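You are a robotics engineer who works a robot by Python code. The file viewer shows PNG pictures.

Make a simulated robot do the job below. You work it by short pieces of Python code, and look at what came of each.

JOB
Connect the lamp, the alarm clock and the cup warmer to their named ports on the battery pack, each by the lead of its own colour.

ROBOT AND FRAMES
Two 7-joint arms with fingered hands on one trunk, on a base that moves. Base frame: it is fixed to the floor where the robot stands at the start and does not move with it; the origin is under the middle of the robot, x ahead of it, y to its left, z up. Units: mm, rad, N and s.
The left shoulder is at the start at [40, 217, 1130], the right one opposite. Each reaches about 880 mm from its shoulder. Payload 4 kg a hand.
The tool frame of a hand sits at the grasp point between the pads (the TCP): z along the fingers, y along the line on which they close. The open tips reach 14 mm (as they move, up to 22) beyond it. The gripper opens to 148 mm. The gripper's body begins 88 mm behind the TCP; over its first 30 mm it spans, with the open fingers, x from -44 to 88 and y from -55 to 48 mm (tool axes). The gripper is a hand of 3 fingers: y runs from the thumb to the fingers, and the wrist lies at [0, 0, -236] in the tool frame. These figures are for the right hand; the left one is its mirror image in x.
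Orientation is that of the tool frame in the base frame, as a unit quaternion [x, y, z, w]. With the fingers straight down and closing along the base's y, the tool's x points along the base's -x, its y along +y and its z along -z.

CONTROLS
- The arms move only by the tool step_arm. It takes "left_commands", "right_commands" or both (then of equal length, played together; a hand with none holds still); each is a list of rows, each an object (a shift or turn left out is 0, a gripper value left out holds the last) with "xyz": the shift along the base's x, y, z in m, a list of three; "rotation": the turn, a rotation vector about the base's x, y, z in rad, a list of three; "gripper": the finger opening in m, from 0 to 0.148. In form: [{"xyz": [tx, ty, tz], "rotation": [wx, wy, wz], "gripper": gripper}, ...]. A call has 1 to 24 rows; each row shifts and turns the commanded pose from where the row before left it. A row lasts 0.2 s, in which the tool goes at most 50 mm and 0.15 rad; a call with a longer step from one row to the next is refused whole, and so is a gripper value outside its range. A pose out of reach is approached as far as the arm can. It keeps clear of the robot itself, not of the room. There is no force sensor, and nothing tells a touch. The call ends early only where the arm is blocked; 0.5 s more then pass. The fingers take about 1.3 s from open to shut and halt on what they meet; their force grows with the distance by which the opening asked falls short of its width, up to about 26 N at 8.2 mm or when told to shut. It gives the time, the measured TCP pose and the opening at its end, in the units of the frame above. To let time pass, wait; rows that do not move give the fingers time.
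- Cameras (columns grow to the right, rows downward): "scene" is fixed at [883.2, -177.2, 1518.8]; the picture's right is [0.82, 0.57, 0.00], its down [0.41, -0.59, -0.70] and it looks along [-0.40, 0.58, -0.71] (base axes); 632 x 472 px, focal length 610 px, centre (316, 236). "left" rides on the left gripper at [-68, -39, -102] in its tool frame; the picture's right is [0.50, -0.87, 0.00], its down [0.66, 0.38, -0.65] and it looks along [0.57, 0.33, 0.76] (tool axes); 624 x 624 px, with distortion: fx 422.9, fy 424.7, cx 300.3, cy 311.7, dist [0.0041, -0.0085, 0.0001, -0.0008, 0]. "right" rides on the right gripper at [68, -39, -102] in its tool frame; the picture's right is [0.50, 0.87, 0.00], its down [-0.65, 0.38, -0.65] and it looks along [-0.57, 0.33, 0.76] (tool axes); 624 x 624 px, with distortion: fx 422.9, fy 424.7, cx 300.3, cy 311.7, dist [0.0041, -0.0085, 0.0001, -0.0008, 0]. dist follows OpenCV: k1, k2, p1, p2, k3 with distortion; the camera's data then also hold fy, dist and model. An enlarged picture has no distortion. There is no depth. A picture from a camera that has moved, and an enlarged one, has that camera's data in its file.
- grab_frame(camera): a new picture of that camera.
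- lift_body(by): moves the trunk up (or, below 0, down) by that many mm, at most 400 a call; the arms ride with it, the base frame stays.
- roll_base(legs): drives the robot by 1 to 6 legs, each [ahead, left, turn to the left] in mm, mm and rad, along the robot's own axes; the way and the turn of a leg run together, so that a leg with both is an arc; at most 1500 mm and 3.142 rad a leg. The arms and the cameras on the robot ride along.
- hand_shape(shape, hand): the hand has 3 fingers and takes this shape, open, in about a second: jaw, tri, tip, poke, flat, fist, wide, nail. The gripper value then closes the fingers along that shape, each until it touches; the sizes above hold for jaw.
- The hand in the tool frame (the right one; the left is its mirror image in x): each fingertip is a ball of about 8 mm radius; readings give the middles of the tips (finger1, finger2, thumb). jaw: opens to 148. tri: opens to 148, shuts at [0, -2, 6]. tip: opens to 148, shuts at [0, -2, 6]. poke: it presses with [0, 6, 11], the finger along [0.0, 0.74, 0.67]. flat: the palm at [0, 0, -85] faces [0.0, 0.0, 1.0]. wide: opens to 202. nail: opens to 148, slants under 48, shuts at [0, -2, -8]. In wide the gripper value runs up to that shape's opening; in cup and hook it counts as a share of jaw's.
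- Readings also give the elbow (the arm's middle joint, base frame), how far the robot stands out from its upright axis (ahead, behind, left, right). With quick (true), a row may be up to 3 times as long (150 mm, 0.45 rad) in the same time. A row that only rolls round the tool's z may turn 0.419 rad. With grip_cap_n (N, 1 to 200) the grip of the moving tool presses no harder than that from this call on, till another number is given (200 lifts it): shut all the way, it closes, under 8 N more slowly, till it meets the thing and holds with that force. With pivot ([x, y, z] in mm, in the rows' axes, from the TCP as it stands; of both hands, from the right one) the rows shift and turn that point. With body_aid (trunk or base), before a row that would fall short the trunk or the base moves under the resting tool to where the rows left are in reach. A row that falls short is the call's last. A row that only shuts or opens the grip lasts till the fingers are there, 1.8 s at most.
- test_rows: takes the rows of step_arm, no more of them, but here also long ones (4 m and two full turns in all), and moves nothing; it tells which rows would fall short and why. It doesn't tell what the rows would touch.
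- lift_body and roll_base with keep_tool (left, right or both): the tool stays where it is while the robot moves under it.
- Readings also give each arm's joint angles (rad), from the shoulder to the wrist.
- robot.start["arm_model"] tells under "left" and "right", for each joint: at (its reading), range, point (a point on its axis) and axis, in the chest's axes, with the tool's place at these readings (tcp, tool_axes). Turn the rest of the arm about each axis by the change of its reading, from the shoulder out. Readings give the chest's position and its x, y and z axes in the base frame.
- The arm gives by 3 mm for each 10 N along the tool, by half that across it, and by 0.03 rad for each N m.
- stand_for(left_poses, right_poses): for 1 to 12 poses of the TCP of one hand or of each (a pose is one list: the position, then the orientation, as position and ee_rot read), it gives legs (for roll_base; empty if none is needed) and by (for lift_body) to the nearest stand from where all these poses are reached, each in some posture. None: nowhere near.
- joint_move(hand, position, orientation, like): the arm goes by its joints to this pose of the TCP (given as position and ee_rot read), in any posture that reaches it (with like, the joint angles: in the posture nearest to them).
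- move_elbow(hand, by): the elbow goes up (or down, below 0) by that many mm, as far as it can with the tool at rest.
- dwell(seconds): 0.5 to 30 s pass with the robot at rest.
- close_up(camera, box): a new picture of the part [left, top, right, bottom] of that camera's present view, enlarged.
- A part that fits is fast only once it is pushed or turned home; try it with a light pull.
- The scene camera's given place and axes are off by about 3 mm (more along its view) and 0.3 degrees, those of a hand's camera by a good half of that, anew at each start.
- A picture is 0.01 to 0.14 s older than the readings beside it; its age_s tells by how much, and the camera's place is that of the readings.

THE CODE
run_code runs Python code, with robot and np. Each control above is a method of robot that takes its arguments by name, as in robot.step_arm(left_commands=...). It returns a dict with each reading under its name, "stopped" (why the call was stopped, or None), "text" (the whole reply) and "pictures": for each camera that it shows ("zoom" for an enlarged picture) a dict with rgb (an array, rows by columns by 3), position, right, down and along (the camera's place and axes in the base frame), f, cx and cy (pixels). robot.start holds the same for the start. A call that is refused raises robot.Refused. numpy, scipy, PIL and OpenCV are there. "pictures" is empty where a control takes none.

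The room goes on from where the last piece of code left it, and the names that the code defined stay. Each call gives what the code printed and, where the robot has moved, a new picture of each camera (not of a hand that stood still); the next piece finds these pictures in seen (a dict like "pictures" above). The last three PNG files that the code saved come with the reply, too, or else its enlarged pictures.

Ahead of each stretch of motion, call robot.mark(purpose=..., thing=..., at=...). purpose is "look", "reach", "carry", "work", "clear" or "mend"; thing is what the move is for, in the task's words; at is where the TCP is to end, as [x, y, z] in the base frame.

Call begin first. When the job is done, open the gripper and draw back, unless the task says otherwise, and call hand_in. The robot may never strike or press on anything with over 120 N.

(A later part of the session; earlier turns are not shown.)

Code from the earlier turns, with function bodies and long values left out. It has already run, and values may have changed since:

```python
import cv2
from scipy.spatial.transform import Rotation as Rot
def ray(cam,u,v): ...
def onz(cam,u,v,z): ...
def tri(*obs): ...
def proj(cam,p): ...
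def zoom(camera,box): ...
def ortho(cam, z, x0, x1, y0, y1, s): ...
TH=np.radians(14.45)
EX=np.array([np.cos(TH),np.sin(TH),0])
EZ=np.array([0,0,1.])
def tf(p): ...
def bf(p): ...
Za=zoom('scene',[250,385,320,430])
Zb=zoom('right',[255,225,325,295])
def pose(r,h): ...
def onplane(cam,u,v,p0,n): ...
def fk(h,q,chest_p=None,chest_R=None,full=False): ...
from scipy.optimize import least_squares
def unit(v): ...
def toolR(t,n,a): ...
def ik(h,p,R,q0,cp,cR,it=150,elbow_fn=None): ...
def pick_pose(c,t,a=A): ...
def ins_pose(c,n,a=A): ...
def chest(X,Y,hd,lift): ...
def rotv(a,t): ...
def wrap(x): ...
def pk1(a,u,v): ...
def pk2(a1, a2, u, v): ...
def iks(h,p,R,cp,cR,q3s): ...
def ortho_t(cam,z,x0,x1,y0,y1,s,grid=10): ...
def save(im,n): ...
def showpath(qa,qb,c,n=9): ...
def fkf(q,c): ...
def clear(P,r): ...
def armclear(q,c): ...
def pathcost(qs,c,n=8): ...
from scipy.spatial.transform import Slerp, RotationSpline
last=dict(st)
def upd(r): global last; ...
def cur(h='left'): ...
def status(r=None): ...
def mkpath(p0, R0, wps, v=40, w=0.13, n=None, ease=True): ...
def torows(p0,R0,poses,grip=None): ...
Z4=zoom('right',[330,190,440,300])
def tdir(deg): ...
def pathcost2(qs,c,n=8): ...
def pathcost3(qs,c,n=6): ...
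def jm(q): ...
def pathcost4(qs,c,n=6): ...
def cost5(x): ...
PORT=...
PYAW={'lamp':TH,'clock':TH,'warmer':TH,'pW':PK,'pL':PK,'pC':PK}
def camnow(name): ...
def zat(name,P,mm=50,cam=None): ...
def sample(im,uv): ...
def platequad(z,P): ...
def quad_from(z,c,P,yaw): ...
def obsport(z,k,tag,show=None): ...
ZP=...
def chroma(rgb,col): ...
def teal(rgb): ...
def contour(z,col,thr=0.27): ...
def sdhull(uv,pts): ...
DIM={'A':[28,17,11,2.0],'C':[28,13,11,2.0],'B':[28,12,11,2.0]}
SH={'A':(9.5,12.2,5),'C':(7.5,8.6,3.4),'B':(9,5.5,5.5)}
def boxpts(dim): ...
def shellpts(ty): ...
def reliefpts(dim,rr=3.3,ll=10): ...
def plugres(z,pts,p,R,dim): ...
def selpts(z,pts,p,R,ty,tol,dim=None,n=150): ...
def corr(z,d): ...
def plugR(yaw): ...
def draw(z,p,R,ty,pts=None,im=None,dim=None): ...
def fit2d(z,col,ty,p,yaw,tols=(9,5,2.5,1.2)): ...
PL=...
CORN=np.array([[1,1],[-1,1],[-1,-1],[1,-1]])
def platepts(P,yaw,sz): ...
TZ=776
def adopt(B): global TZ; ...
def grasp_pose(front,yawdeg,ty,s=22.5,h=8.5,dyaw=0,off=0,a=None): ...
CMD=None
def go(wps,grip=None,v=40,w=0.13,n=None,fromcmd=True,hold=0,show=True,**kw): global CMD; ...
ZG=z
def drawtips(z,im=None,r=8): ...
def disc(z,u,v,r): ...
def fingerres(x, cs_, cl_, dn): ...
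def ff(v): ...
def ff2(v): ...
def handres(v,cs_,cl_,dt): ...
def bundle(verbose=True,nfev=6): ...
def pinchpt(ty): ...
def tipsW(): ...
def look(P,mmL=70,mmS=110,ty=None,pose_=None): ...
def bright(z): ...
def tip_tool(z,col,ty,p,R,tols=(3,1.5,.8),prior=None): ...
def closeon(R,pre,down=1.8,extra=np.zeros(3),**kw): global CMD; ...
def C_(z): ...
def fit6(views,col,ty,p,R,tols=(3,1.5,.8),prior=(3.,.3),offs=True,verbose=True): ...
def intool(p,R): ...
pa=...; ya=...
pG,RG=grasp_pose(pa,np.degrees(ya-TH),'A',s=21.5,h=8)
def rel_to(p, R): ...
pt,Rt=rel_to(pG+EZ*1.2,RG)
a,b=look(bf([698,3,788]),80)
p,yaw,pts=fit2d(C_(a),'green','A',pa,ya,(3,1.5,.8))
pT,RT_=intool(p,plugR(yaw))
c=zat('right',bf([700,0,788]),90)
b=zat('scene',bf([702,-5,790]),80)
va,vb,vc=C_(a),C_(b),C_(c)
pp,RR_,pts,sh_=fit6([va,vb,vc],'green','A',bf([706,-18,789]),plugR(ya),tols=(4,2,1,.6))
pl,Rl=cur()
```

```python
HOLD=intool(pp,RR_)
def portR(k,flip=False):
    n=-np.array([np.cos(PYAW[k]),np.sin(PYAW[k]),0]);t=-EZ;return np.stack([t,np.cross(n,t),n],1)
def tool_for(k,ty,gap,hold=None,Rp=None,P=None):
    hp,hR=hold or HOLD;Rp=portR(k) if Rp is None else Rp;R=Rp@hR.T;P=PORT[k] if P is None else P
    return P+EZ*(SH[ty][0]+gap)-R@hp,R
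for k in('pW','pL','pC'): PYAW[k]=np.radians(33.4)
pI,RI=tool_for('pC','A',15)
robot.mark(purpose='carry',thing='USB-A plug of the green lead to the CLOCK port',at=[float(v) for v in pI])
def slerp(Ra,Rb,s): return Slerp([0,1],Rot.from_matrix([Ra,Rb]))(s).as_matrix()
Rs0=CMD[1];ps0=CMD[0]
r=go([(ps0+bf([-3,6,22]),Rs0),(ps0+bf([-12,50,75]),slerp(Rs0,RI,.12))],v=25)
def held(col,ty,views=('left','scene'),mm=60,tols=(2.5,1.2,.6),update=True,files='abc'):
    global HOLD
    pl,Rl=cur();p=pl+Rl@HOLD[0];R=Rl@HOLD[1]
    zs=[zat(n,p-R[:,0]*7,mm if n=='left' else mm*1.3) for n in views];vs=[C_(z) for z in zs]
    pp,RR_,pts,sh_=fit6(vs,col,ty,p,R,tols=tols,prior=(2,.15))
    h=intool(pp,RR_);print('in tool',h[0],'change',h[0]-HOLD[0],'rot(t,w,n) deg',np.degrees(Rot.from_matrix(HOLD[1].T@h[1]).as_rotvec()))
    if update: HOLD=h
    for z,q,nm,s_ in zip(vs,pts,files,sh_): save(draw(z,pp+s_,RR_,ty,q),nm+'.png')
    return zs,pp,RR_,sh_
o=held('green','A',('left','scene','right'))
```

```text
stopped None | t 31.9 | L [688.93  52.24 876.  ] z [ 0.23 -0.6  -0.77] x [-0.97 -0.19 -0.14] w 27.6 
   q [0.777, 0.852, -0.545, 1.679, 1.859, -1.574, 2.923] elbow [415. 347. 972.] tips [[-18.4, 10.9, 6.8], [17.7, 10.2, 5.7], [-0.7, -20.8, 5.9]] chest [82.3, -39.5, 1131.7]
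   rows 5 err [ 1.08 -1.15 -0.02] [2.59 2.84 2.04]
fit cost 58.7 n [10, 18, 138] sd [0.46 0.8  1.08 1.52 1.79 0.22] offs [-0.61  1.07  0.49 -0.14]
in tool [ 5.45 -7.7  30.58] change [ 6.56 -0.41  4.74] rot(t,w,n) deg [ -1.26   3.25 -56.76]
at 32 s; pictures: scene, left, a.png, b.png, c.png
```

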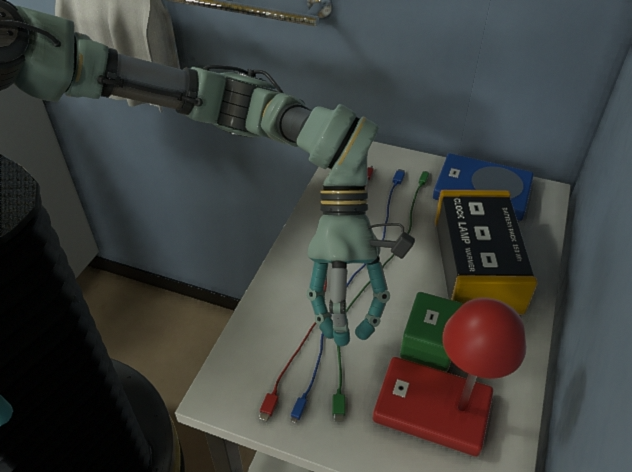

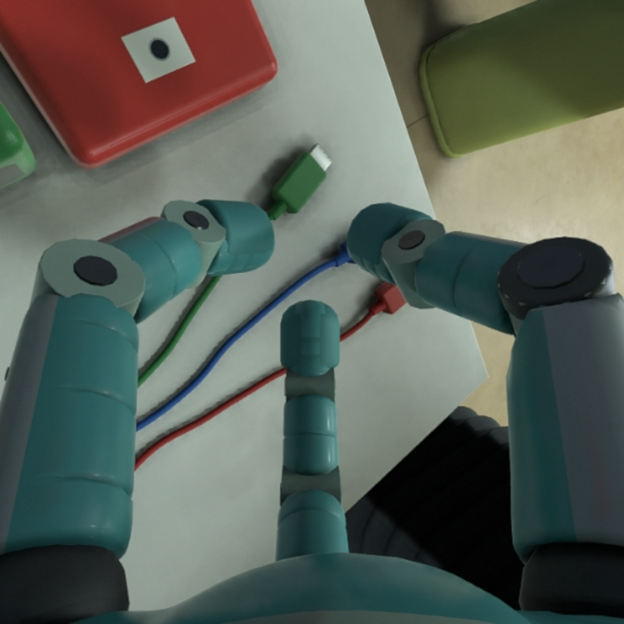

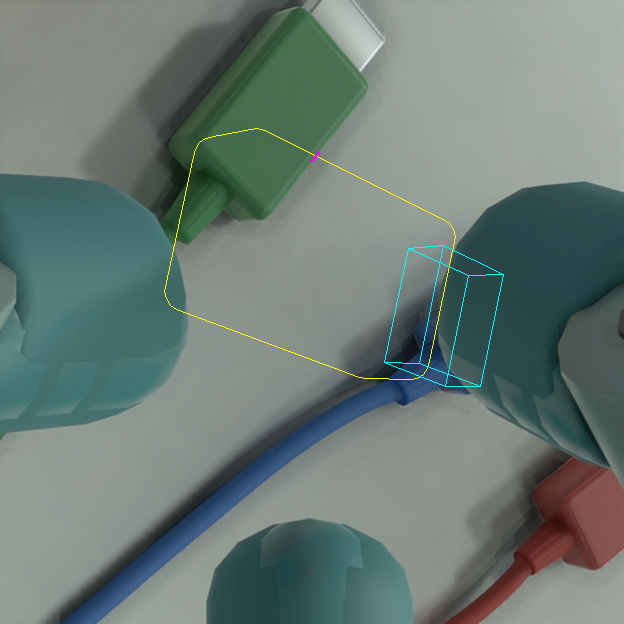

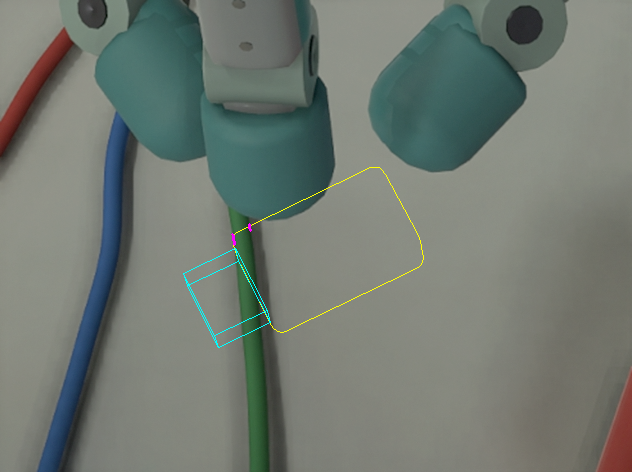

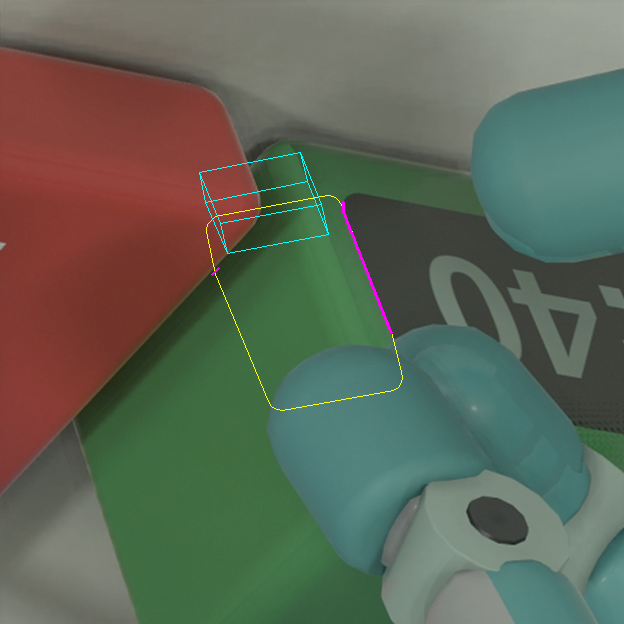

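```python
def findplug(z,col,ty,guess,yawdeg,rad=14,dyaw=25):
    zc=C_(z);m=(chroma(z['rgb'],col)>0.2).astype(np.float32);tl=teal(z['rgb']).astype(np.float32);sc=4
    M=cv2.resize(np.where(m>0,1,np.where(tl>0,0,-1)).astype(np.float32),None,fx=1/sc,fy=1/sc,interpolation=cv2.INTER_AREA)
    d=DIM[ty];best=None;g=np.array([guess[0],guess[1],TZ+d[2]/2]);bx=boxpts([d[0],d[1],d[2],0.7])
    for dy in np.arange(-dyaw,dyaw+1,5):
        R=plugR(np.radians(yawdeg+dy)+TH)
        for ex in np.arange(-rad,rad+1,2):
            for ey in np.arange(-rad,rad+1,2):
                p=g+[ex,ey,0];uv=proj(zc,(bx+[12,0,0])@R.T+p-plugR(np.radians(yawdeg)+TH)[:,0]*12)/sc
                k=np.zeros(M.shape,np.uint8);cv2.fillConvexPoly(k,cv2.convexHull(np.round(uv).astype(np.int32)),1);s=M[k>0].sum()
                if best is None or s>best[0]: best=(s,p+R[:,0]*12-plugR(np.radians(yawdeg)+TH)[:,0]*12,np.radians(yawdeg+dy)+TH)
    p,yaw,pts=fit2d(zc,col,ty,best[1],best[2],(2.5,1.2,.7))
    print(z['name'],col+ty,tf(p),'yaw',np.degrees(yaw-TH).round(1),'n',len(pts),'rms',plugres(zc,pts,p,plugR(yaw),d).std().round(2))
    return p,np.degrees(yaw-TH),draw(zc,p,plugR(yaw),ty,pts)
a,b=look(bf([700,-3,786]),70,80)
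pa,ya,im=findplug(a,'green','A',bf([702,-15,0]),-75);save(im,'a.png')
pb,yb,im=findplug(b,'green','A',bf([702,-15,0]),-75);save(im,'b.png')
S=zoom('scene',[240,140,560,440]);save(ortho_t(C_(dict(S,name='scene')),782,560,860,-70,560,1.6,50),'c.png')
```

```text
left greenA [707.97 -16.76 785.28] yaw -71.7 n 225 rms 0.12
scene greenA [705.72 -16.82 785.28] yaw -71.4 n 188 rms 0.09
at 32 s; pictures: a.png, b.png, c.png
```

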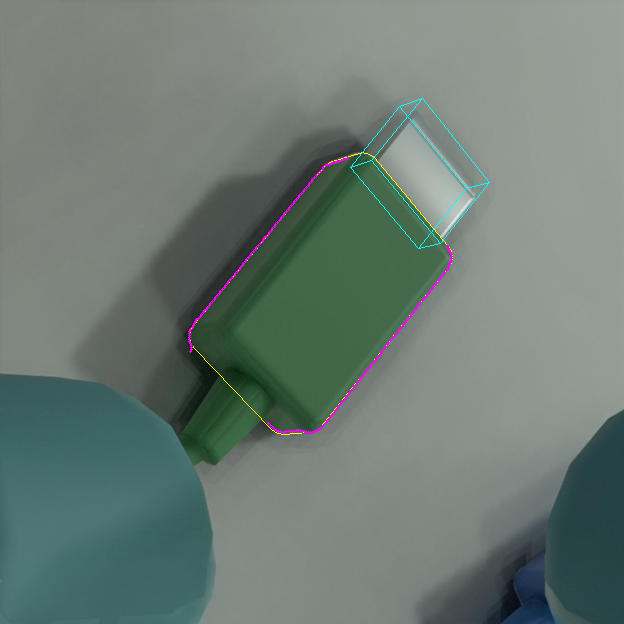

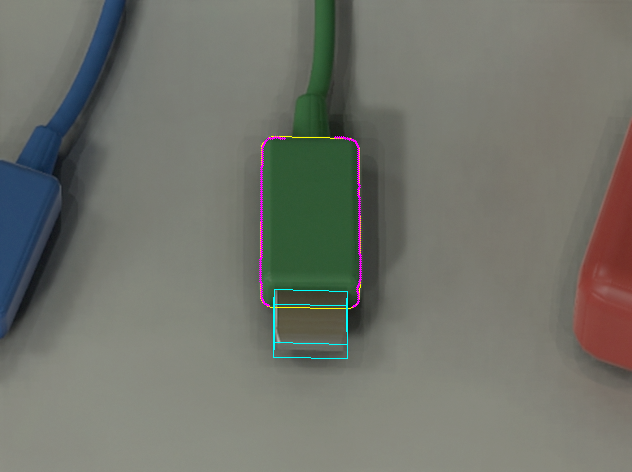

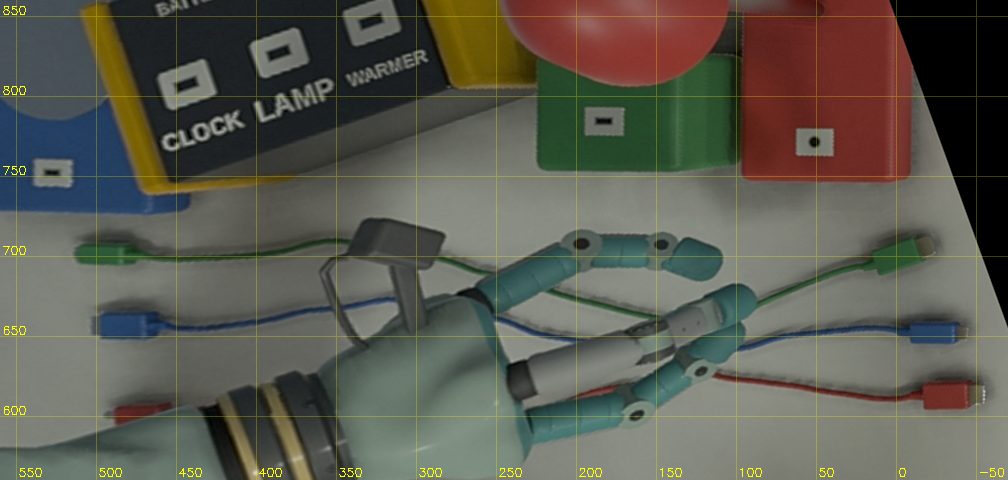

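```python
A=np.radians(46)
pG,RG=grasp_pose(pa,ya,'A',s=20,h=8)
robot.mark(purpose='mend',thing='USB-A plug of the green lead',at=[float(v) for v in pG])
pt,Rt=rel_to(pG,RG)
r=go([(pt+EZ*25-RG[:,2]*18,Rt),(pt+EZ*7,Rt)],grip=32,v=28);print(tipsW())
a,b=look(bf([700,-3,786]),70,80)
pa,ya,im=findplug(a,'green','A',pa,ya,4,5);save(drawtips(C_(a),im),'a.png');save(drawtips(C_(b)),'b.png')
def tipsP(p,yawdeg):
    pl,Rl=cur();return (np.array(last['left_fingertips'])@Rl.T+pl-p)@plugR(np.radians(yawdeg)+TH)
print(tipsP(pa,ya))
```

```text
stopped None | t 33.4 | L [701.9  -1.6 805.8] z [ 0.22 -0.69 -0.69] x [-0.95 -0.31 -0.  ] w 32.4 
   q [0.665, 0.681, -0.51, 1.522, 1.738, -1.4, 2.878] elbow [408. 302. 916.] tips [[-19.6, 11.7, 6.7], [20.3, 12.5, 6.5], [0.7, -24.5, 5.4]] chest [83.3, -40.1, 1131.1]
   rows 5 err [ 0.6  -2.87 -0.41] [ 1.07  1.66 -3.87]
[[719.55   7.58 792.75]
 [681.38  -4.08 792.26]
 [707.67 -21.68 819.71]]
left greenA [706.97 -16.94 785.28] yaw -71.3 n 165 rms 0.13
[[-19.21  19.77   7.46]
 [-20.37 -20.12   6.98]
 [  4.72  -0.85  34.43]]
at 33 s; pictures: scene, left, a.png, b.png
```

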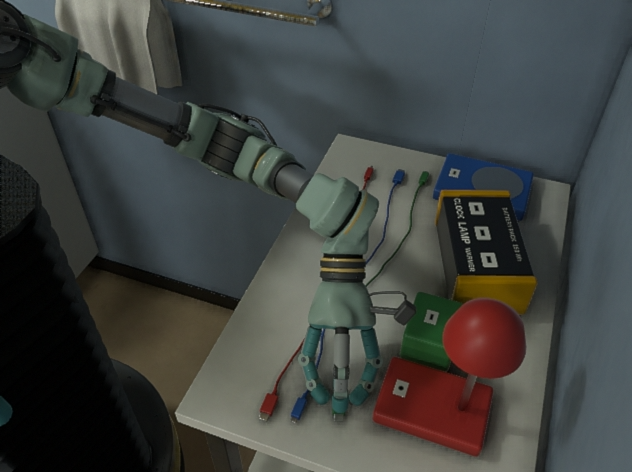

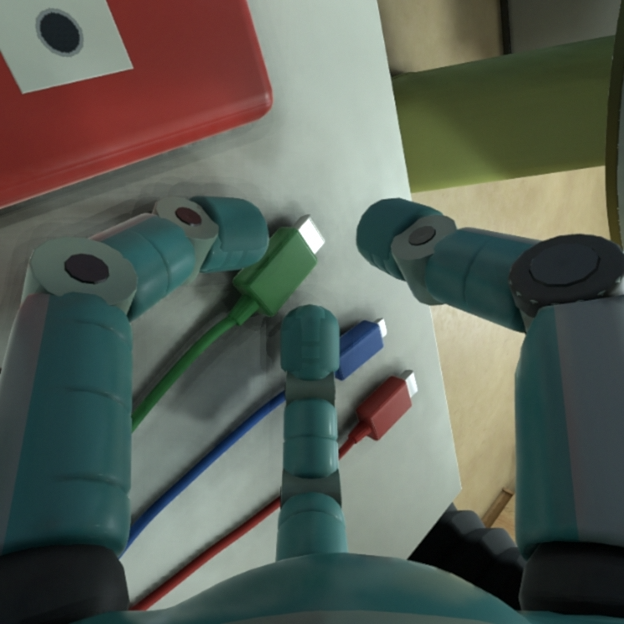

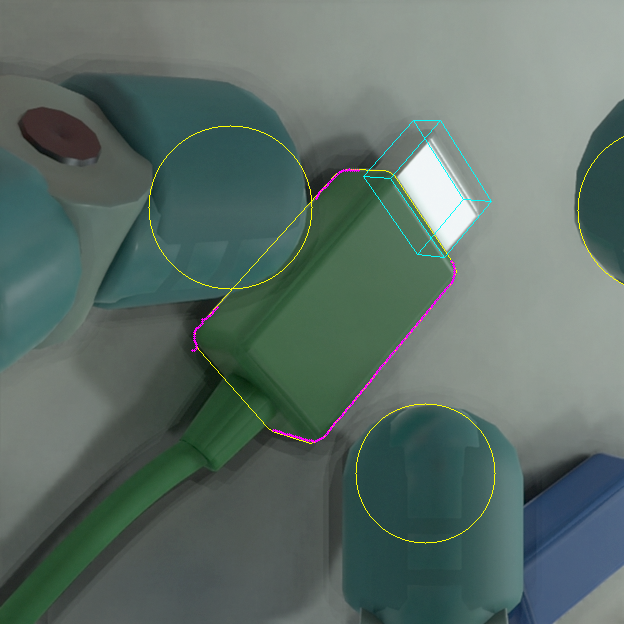

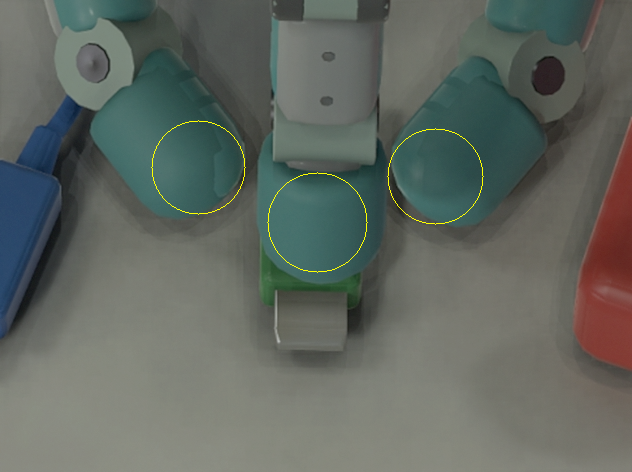

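```python
r=go([(CMD[0]-EZ*7.5-tdir(ya)*1.5,CMD[1])],n=2);print(tipsW())
a,b=look(bf([700,-3,786]),70,80)
pa,ya,im=findplug(a,'green','A',pa,ya,2,0);save(drawtips(C_(a),im),'a.png');save(drawtips(C_(b)),'b.png');print(tipsP(pa,ya))
```

```text
stopped None | t 34.4 | L [700.28   2.12 800.3 ] z [ 0.22 -0.69 -0.69] x [-0.95 -0.31 -0.  ] w 32.9 
   q [0.653, 0.681, -0.506, 1.511, 1.737, -1.391, 2.854] elbow [409. 304. 916.] tips [[-20.2, 9.9, 6.1], [21.1, 10.0, 4.8], [0.7, -24.5, 5.4]] chest [82.9, -40.4, 1131.1]
   rows 2 err [-0.54 -0.57  1.59] [ 0.29  1.63 -3.36]
[[718.74  10.72 788.95]
 [679.16  -1.11 789.74]
 [706.06 -17.94 814.23]]
left greenA [707.83 -15.96 785.28] yaw -71.4 n 170 rms 0.15
[[-21.82  18.84   3.67]
 [-23.21 -22.45   4.46]
 [  1.31  -2.31  28.94]]
at 34 s; pictures: scene, left, a.png, b.png
```

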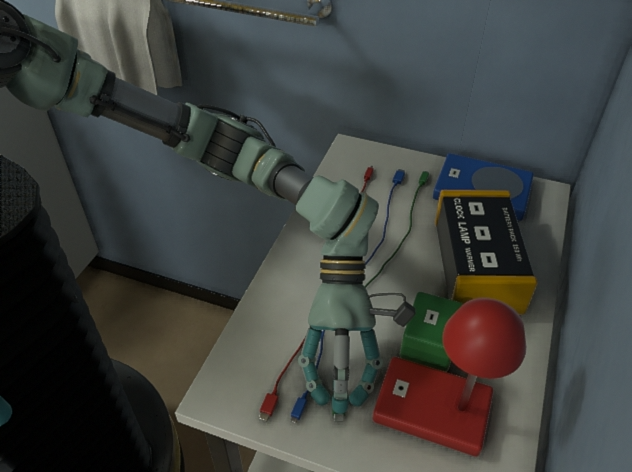

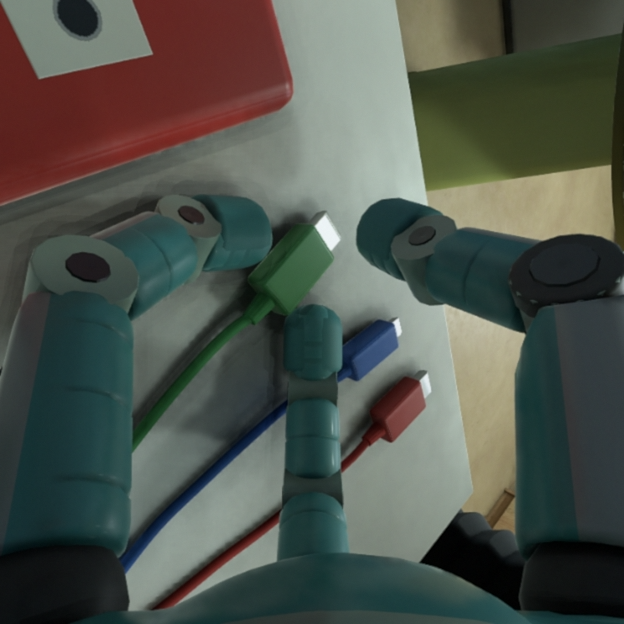

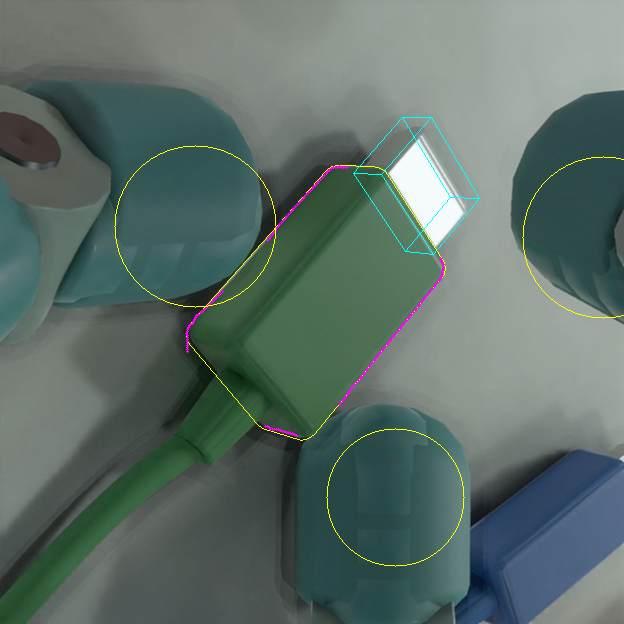

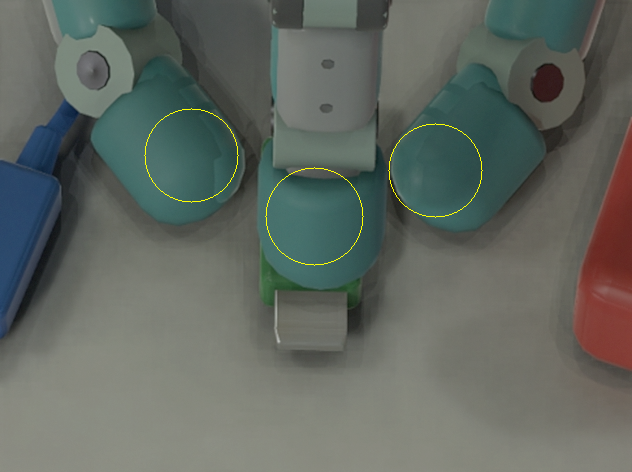

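```python
rows=[{'xyz':list((EX*1.0+tdir(ya)*1.0)/1000),'gripper':0.0},{'gripper':0.0},{}]
r=upd(robot.step_arm(left_commands=rows,grip_cap_n=7.5));CMD=(CMD[0]+EX*1.0+tdir(ya)*1.0,CMD[1]);status(r);print(tipsW())
HOLD=intool(pa+EZ*1,plugR(np.radians(ya)+TH))
o=held('green','A',('left','scene','right'),tols=(4,2,1,.6))
pl,Rl=cur();print(tf(o[1]),tf(o[2][:,0]),tf(o[2][:,1]));print((np.array(last['left_fingertips'])@Rl.T+pl-o[1])@o[2])
```

```text
stopped None | t 35.7 | L [701.54   0.97 798.4 ] z [ 0.22 -0.68 -0.69] x [-0.95 -0.31 -0.  ] w 13.7 
   q [0.656, 0.677, -0.508, 1.508, 1.733, -1.391, 2.855] elbow [407. 302. 914.] tips [[-16.1, 8.1, 5.9], [16.0, 7.9, 6.5], [0.1, -12.1, 6.0]] chest [83.2, -40.1, 1131.0]
[[716.44   7.27 788.5 ]
 [686.09  -3.2  788.17]
 [705.37 -11.16 802.94]]
fit cost 9.5 n [127, 104, 162] sd [0.17 0.26 0.41 0.31 0.26 0.19] offs [-0.36 -1.04 -0.71 -0.93]
in tool [-0.33 -3.96 24.86] change [ 0.4  -0.13  3.46] rot(t,w,n) deg [-1.73  0.01 -0.82]
[708.25 -18.54 783.98] [ 0.3  -0.95  0.  ] [ 0.95  0.3  -0.03]
[[-22.09  15.51   5.  ]
 [-21.37 -16.56   3.7 ]
 [ -7.91  -1.07  18.94]]
at 36 s; pictures: scene, left, a.png, b.png, c.png
```

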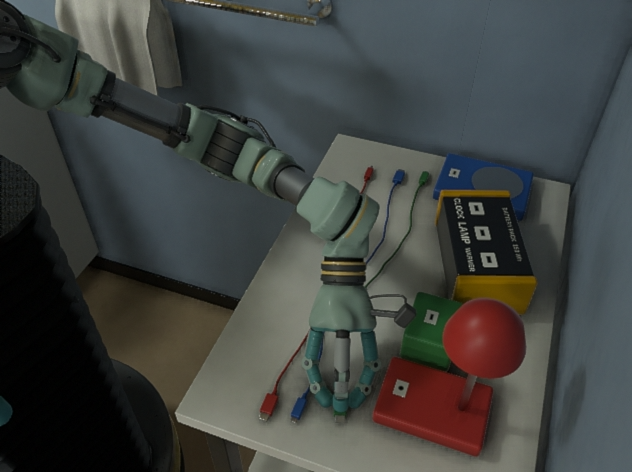

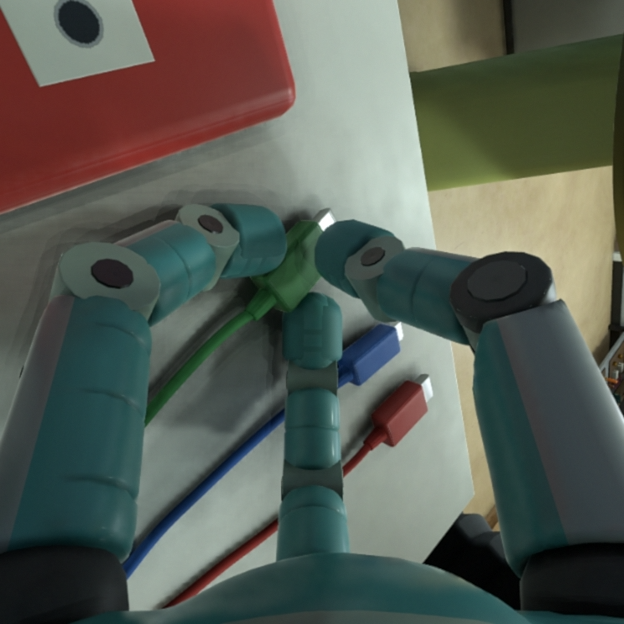

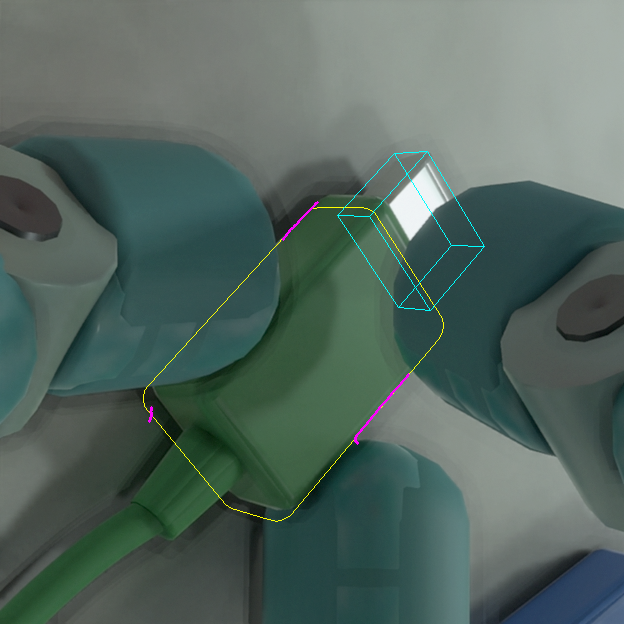

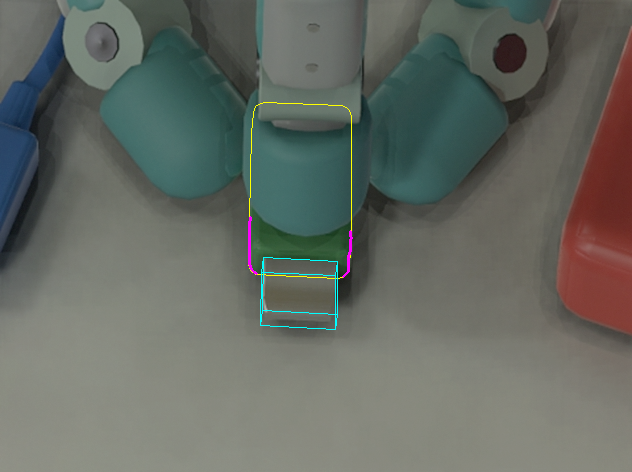

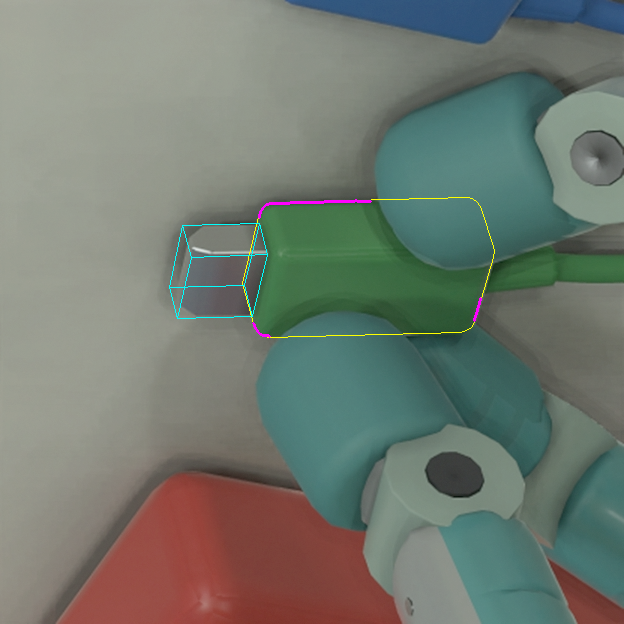

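```python
robot.mark(purpose='carry',thing='USB-A plug of the green lead to the CLOCK port',at=[float(v) for v in pI])
r=go([(CMD[0]+EZ*20-tdir(ya)*6,CMD[1])],n=3);print(tipsW())
o=held('green','A',('left','scene','right'),tols=(4,2,1,.6))
pl,Rl=cur();print(tf(o[1]),tf(o[2][:,0]),tf(o[2][:,1]));print((np.array(last['left_fingertips'])@Rl.T+pl-o[1])@o[2])
```

```text
stopped None | t 37.1 | L [700.13   7.94 819.3 ] z [ 0.22 -0.68 -0.69] x [-0.95 -0.31 -0.  ] w 10.1 
   q [0.679, 0.71, -0.513, 1.543, 1.768, -1.414, 2.897] elbow [409. 311. 925.] tips [[-13.7, 4.5, 5.5], [13.9, 4.9, 5.0], [0.6, -3.1, 3.6]] chest [83.2, -40.0, 1131.0]
   rows 3 err [-0.1   0.51  0.59] [ 2.91  1.72 -3.65]
[[713.43  11.39 812.27]
 [686.98   3.47 812.28]
 [701.03   3.25 819.03]]
fit cost 11.7 n [105, 146, 177] sd [0.11 0.25 0.42 0.24 0.23 0.15] offs [-1.17 -0.06  1.38 -0.52]
in tool [-1.12 -5.14 27.6 ] change [-0.79 -1.18  2.74] rot(t,w,n) deg [ 0.32  2.51 -0.93]
[708.46 -13.97 803.83] [ 0.29 -0.96 -0.04] [ 0.96  0.29 -0.02]
[[-23.21  11.87   7.74]
 [-23.23 -15.73   7.06]
 [-19.27  -2.52  14.32]]
at 37 s; pictures: scene, left, a.png, b.png, c.png
```

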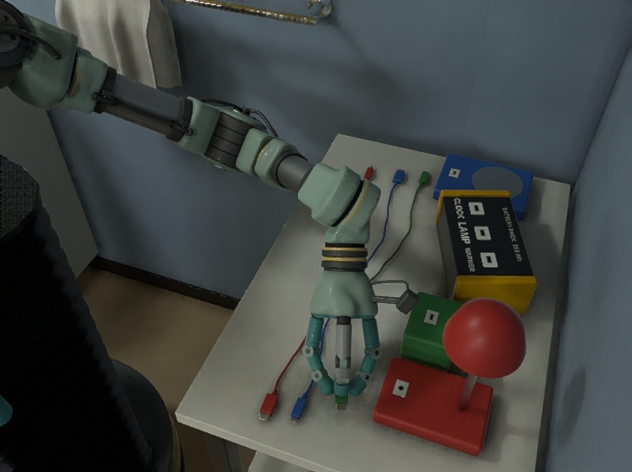

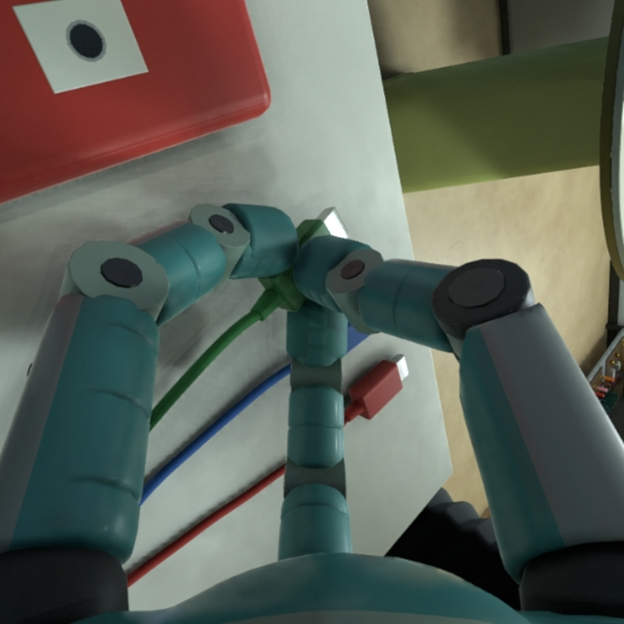

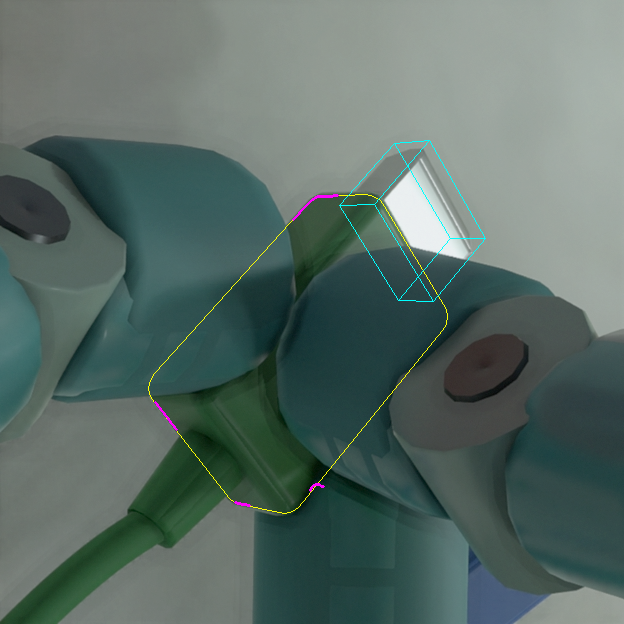

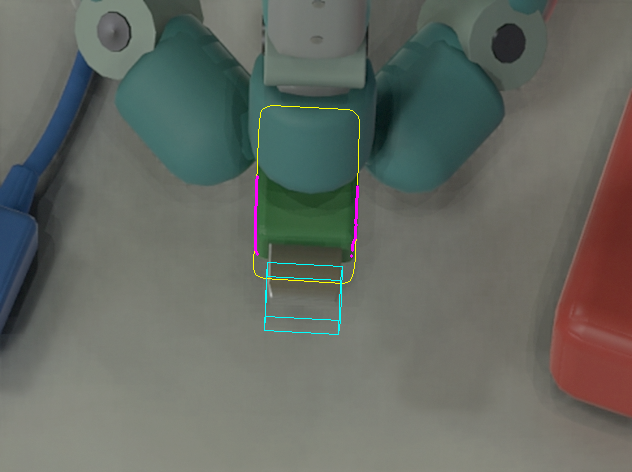

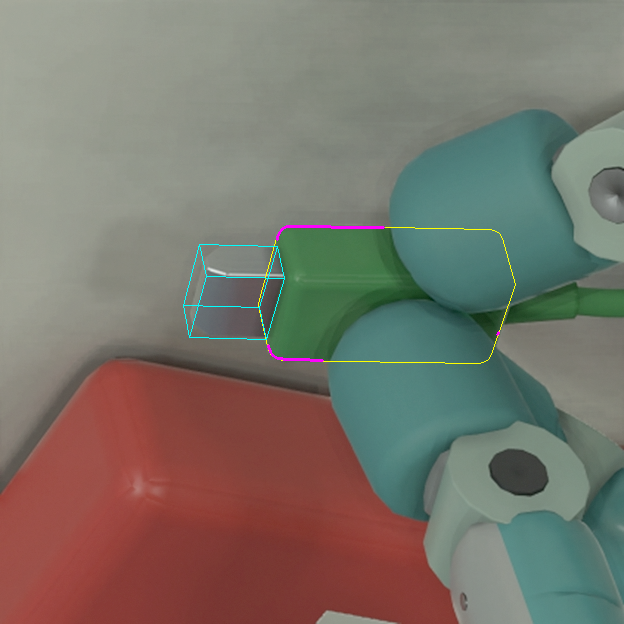

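```python
HOLD=(HOLD[0]+HOLD[1][:,2]*1.5-HOLD[1][:,0]*1.0,HOLD[1])
pI,RI=tool_for('pC','A',22)
ps0,Rs0=CMD
print(tf(pI),tf(RI[:,2]))
wps=[(bf([690,70,890]),slerp(Rs0,RI,.15)),(bf([705,200,950]),slerp(Rs0,RI,.6)),(bf([765,315,945]),slerp(Rs0,RI,.93)),(pI,RI)]
r=go(wps,v=30,w=0.1)
o=held('green','A',('left','scene'),tols=(4,2,1,.6),update=False)
```

```text
[795.47 357.28 909.58] [ 0.64  0.18 -0.75]
stopped None | t 42.3 | L [794.65 360.31 910.9 ] z [ 0.64  0.19 -0.74] x [-0.31  0.95 -0.02] w 11.1 
   q [0.775, 1.051, -0.478, 1.508, 1.157, -1.578, 1.204] elbow [ 389.  404. 1015.] tips [[-14.2, 5.8, 4.0], [13.9, 4.9, 5.0], [-0.5, -2.5, 2.0]] chest [82.1, -38.7, 1131.6]
   rows 23 err [-0.82  3.03  1.32] [ 2.53 -5.32  7.35]
fit cost 35.0 n [73, 11] sd [0.49 0.74 0.53 0.94 0.75 1.3 ] offs [1.   0.61]
in tool [-5.38 -3.47 29.68] change [-4.2   2.13  3.82] rot(t,w,n) deg [37.82 11.54  0.81]
at 42 s; pictures: scene, left, a.png, b.png
```

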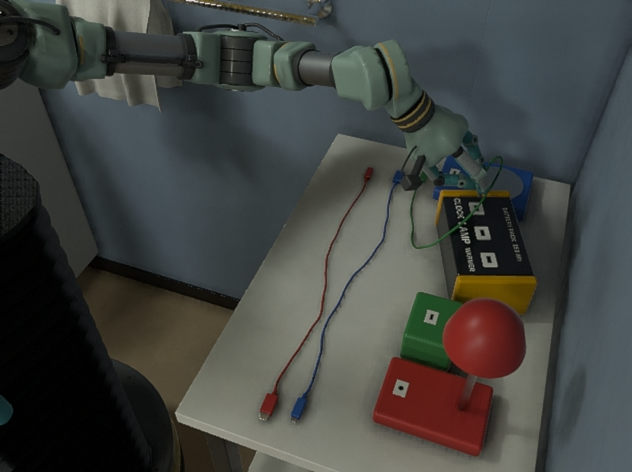

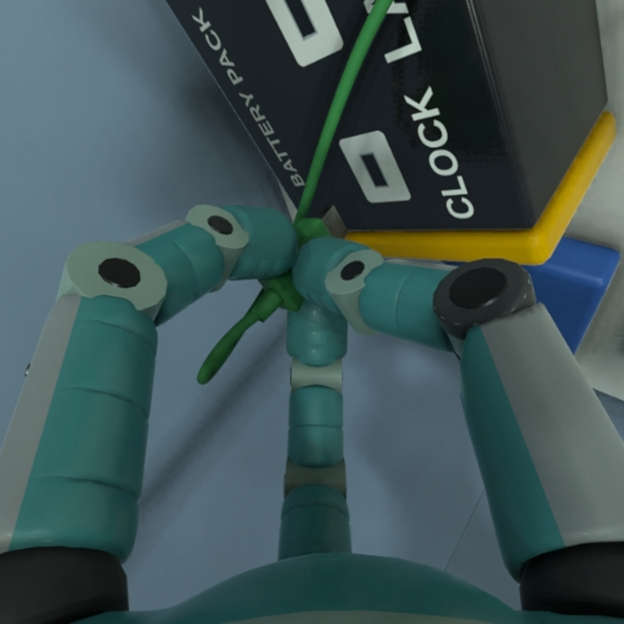

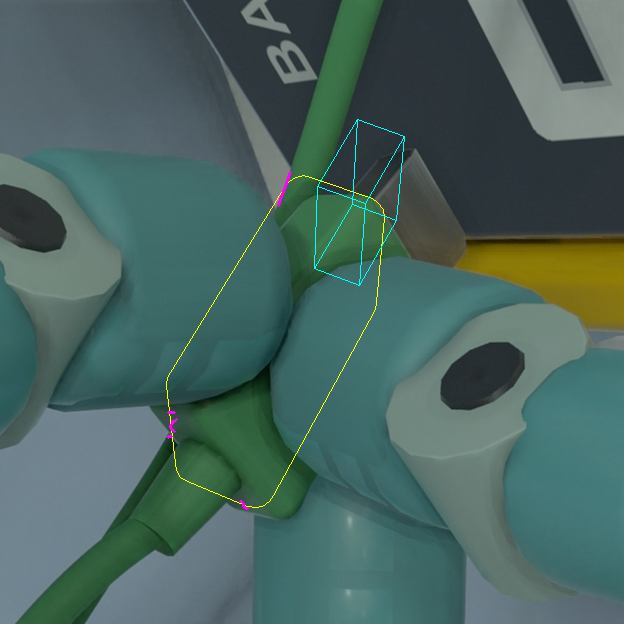

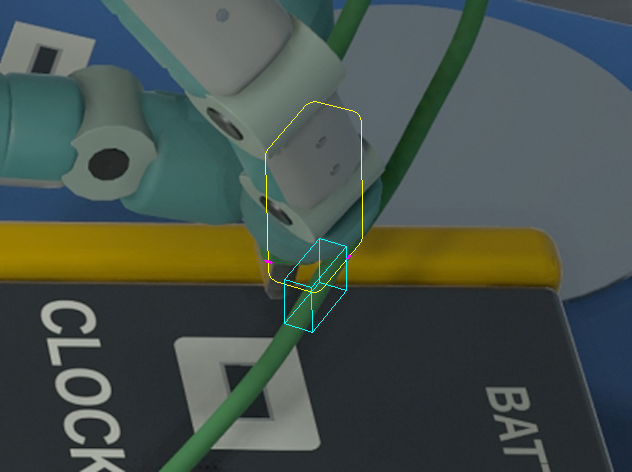

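```python
za=zoom('left',[285,125,425,265]);za['name']='left'
zb=zoom('scene',[455,178,505,216]);zb['name']='scene'
zc_=zoom('scene',[390,140,530,260]);zc_['name']='scene'
def bright(z,g=.6): return np.clip((z['rgb']/255.)**g*255,0,255).astype(np.uint8)
save(bright(za),'a.png');save(bright(zb),'b.png');save(bright(zc_),'c.png')
```

```text
at 42 s; pictures: a.png, b.png, c.png
```

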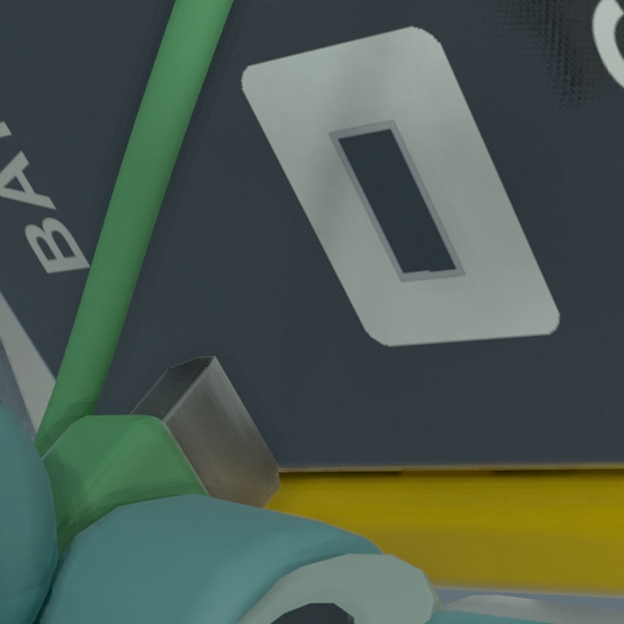

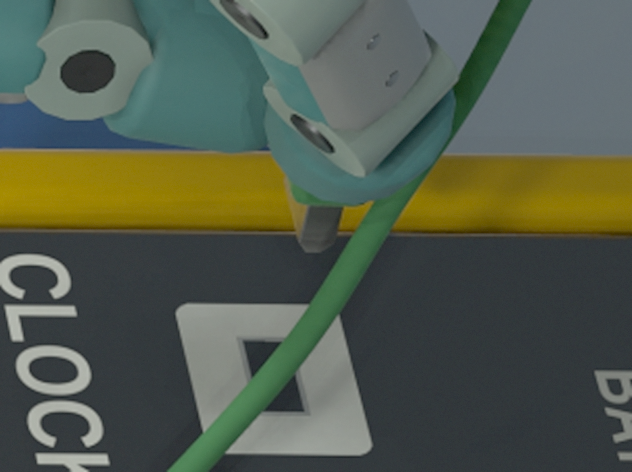

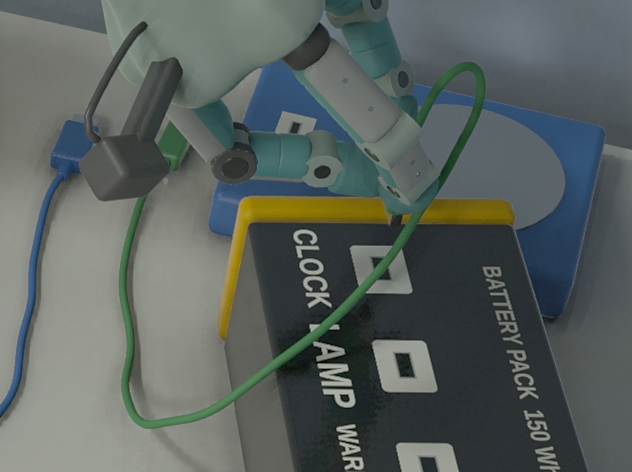

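```python
SHM={'A':[9.0,12.2,4.8,2.0,1.0,1.0],'C':[7.0,8.6,3.2,1.5,.8,.7]}
def shellV(m):
    l,w,h,c,cw,ch=m;V=[]
    for s,ww,hh in((0,w/2,h/2),(l-c,w/2,h/2),(l,w/2-cw,h/2-ch)):
        V+=[[s,a*ww,b*hh] for a,b in CORN]
    return np.array(V)
FACES=[[k*4+i,k*4+(i+1)%4,k*4+4+(i+1)%4,k*4+4+i] for k in(0,1) for i in range(4)]+[[8,9,10,11]]
EDG={}
for fi,F in enumerate(FACES):
    for i in range(4): EDG.setdefault(tuple(sorted((F[i],F[(i+1)%4]))),[]).append(fi)
def hitbox(o,P,dim):
    lo=np.array([-dim[0],-dim[1]/2,-dim[2]/2])+.3;hi=np.array([0,dim[1]/2,dim[2]/2])-.3;d=o-P
    t1=(lo-P)/d;t2=(hi-P)/d;tn=np.minimum(t1,t2).max(-1);tx=np.maximum(t1,t2).min(-1);return (tn<tx)&(tx>0)
def visedges(z,p,R,ty,m=None,sil=False):
    V=shellV(SHM[ty] if m is None else m);o=R.T@(z['position']-p);ctr=V.mean(0);ff=[]
    for F in FACES:
        n=np.cross(V[F[2]]-V[F[0]],V[F[3]]-V[F[1]]);c=V[F].mean(0);n*=np.sign(n@(c-ctr));ff.append(n@(o-c)>0)
    out=[]
    for (i,j),fs in EDG.items():
        k=sum(ff[f] for f in fs)
        if k==0 or len(fs)==1: continue
        if k==2 and (sil or not(j-i==4)): continue
        L=np.linalg.norm(V[i]-V[j]);n=max(2,int(L*1.5))
        for u in (np.arange(n)+.5)/n:
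            if not hitbox(o,V[i]*(1-u)+V[j]*u,DIM[ty]): out.append((i,j,u))
    return out
def lab(z):
    if '_lab' not in z:
        z['_lab']=cv2.GaussianBlur(cv2.cvtColor((z['rgb']/255.).astype(np.float32),cv2.COLOR_RGB2Lab),(0,0),1.0)
        z['_tl']=cv2.dilate(cv2.morphologyEx(teal(z['rgb']).astype(np.uint8),cv2.MORPH_OPEN,np.ones((5,5),np.uint8)),np.ones((7,7),np.uint8))
    return z['_lab']
def search(z,uv,nn,rng,gmin=0.5):
    L=lab(z);H,W=L.shape[:2];out=[];ts=np.arange(-rng-1,rng+1.01,.5)
    for q,n in zip(uv,nn):
        if not(3<q[0]<W-3 and 3<q[1]<H-3) or z['_tl'][int(q[1]),int(q[0])]: out.append(None);continue
        pr=sample(L,q+ts[:,None]*n);g=np.linalg.norm(pr[4:]-pr[:-4],axis=1)/2;tt=ts[2:-2]
        sc=g*np.exp(-.5*(tt/(rng*.8))**2);k=int(np.argmax(sc))
        if g[k]<gmin or k==0 or k==len(g)-1: out.append(None);continue
        w=np.maximum(g[max(k-3,0):k+4]-g[k]*.6,0);t=(w*tt[max(k-3,0):k+4]).sum()/w.sum();e=q+t*n
        out.append(None if z['_tl'][int(np.clip(e[1],0,H-1)),int(np.clip(e[0],0,W-1))] else e)
    return out
def shellobs(z,p,R,ty,tol,m=None):
    V=shellV(SHM[ty] if m is None else m);E=visedges(z,p,R,ty,m);U=proj(z,V@R.T+p);s=z['f']/((p-z['position'])@z['along'])
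    E=[e for e in E if np.linalg.norm(U[e[0]]-U[e[1]])>3]
    uv=[U[i]*(1-u)+U[j]*u for i,j,u in E];nn=[unit([-(U[j]-U[i])[1],(U[j]-U[i])[0]]) for i,j,u in E]
    return [(e[0],e[1],q) for e,q in zip(E,search(z,uv,nn,max(tol*s,2))) if q is not None]
def shellres(z,ob,p,R,m):
    if not ob: return np.zeros(0)
    U=proj(z,shellV(m)@R.T+p);s=z['f']/((p-z['position'])@z['along'])
    a=U[[o[0] for o in ob]];b=U[[o[1] for o in ob]];q=np.array([o[2] for o in ob]);e=b-a
    return (e[:,0]*(q-a)[:,1]-e[:,1]*(q-a)[:,0])/np.linalg.norm(e,axis=1)/s
def bodyobs(z,p,R,ty,tol):
    dim=DIM[ty];a=np.linspace(0,2*np.pi,16,endpoint=False);P=boxpts(dim)@R.T+p;s=z['f']/((P.mean(0)-z['position'])@z['along'])
    U=proj(z,P);ring=np.vstack([U+dim[3]*s*np.array([np.cos(x),np.sin(x)]) for x in a]);h=cv2.convexHull(ring.astype(np.float32))[:,0].astype(float)
    h=np.vstack([h,h[:1]]);cum=np.r_[0,np.cumsum(np.linalg.norm(np.diff(h,axis=0),axis=1))];t=np.arange(0,cum[-1],.7*s)
    uv=np.c_[np.interp(t,cum,h[:,0]),np.interp(t,cum,h[:,1])];tg=np.roll(uv,-1,0)-np.roll(uv,1,0);nn=np.c_[-tg[:,1],tg[:,0]];nn/=np.linalg.norm(nn,axis=1)[:,None]
    nn*=np.sign(((uv-uv.mean(0))*nn).sum(1))[:,None]
    o=R.T@(z['position']-p);ok=np.ones(len(uv),bool)
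    if o[0]>-5: ok&=sdhull(proj(z,shellpts(ty)@R.T+p),uv)/s>.5
    ok&=sdhull(proj(z,reliefpts(dim)@R.T+p),uv)/s>.8
    ch=chroma(z['rgb'],z['_col']);H,W=ch.shape;out=[]
    for q,n in zip(search(z,uv[ok],nn[ok],max(tol*s,2)),nn[ok]):
        if q is None: continue
        ci=sample(ch,np.array([q-n*.6*s,q+n*.9*s]))[:,0]
        if ci[0]>.1 and ci[0]>ci[1]+.04: out.append(q)
    return np.array(out).reshape(-1,2)
def draw2(z,p,R,ty,so=None,bo=None,g=.6):
    im=bright(z,g);dim=DIM[ty];a=np.linspace(0,2*np.pi,16,endpoint=False);P=boxpts(dim)@R.T+p
    ring=np.vstack([P+dim[3]*(np.cos(x)*z['right']+np.sin(x)*z['down']) for x in a])
    cv2.polylines(im,[cv2.convexHull(np.round(proj(z,ring)).astype(np.int32))],True,(255,255,0),1)
    if ty in SHM:
        U=np.round(proj(z,shellV(SHM[ty])@R.T+p)).astype(int)
        for i,j in {(i,j) for i,j,u in visedges(z,p,R,ty)}: cv2.line(im,tuple(map(int,U[i])),tuple(map(int,U[j])),(0,255,255),1)
    for q in [o[2] for o in so or []]+list(bo if bo is not None else []): cv2.circle(im,(int(round(q[0])),int(round(q[1]))),1,(255,0,255),-1)
    return im
def rob(e,s): return np.sign(e)*np.sqrt(2*(np.sqrt(1+(e/s)**2)-1))
def crop(im,z,P,n=400,k=1):
    uv=proj(z,P);return cv2.resize(cv2.getRectSubPix(im,(n//k,n//k),tuple(map(float,uv))),(n,n))
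ims=[]
for ty,items in (('A',[(Za,'redA'),(Zb,'redA'),(Z4,'redA'),(Z4,'greenA'),(ZG,'greenA'),(ZP['L2 greenA'],'greenA'),(ZP['R2 greenA'],'greenA')]),('C',[(Za,'blueC'),(Zb,'blueC'),(Z4,'blueC'),(ZP['L2 greenC'],'greenC')])):
    vs=[];ps=[]
    for z,k in items:
        zc=C_(z);zc['_col']=k[:-1];p,yaw,pts=fit2d(zc,k[:-1],ty,bf(PL[k][:2]+[TZ+5.05]),np.radians(PL[k][2])+TH,(2.5,1.2,.6));vs.append(zc);ps.append((p,yaw))
    x=np.r_[SHM[ty],DIM[ty],np.zeros(3*len(vs))];x00=x.copy()
    def PP(x,i): return ps[i][0]+[x[10+3*i],x[11+3*i],0],plugR(ps[i][1]+x[12+3*i]/20)
    for tol in(.8,.5,.35):
        so=[shellobs(z,*PP(x,i),ty,tol) for i,z in enumerate(vs)];bo=[bodyobs(z,*PP(x,i),ty,tol) for i,z in enumerate(vs)]
        def f(x):
            r=[(x-x00)/1.]
            for i,z in enumerate(vs):
                r+=[rob(shellres(z,so[i],*PP(x,i),x[:6]),.08),rob(plugres(z,bo[i],*PP(x,i),x[6:10])-0.5/(z['f']/((ps[i][0]-z['position'])@z['along'])),.08)]
            return np.concatenate(r)
        x=least_squares(f,x).x;SHM[ty]=list(x[:6]);DIM[ty]=list(x[6:10])
    print(ty,x[:6],x[6:10])
    for i,z in enumerate(vs): ims.append(crop(draw2(z,*PP(x,i),ty,so[i],bo[i]),z,PP(x,i)[0],330))
ims.append(ims[0]*0)
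save(np.vstack([np.hstack(ims[i:i+4]) for i in(0,4,8)]),'a.png')
```

```text
A [ 8.54 11.59  5.06  1.81  0.64  1.42] [28.05 16.75  9.5   1.76]
C [6.25 8.05 2.94 1.73 0.61 0.72] [27.75 12.81  9.7   1.89]
at 42 s; pictures: a.png
```

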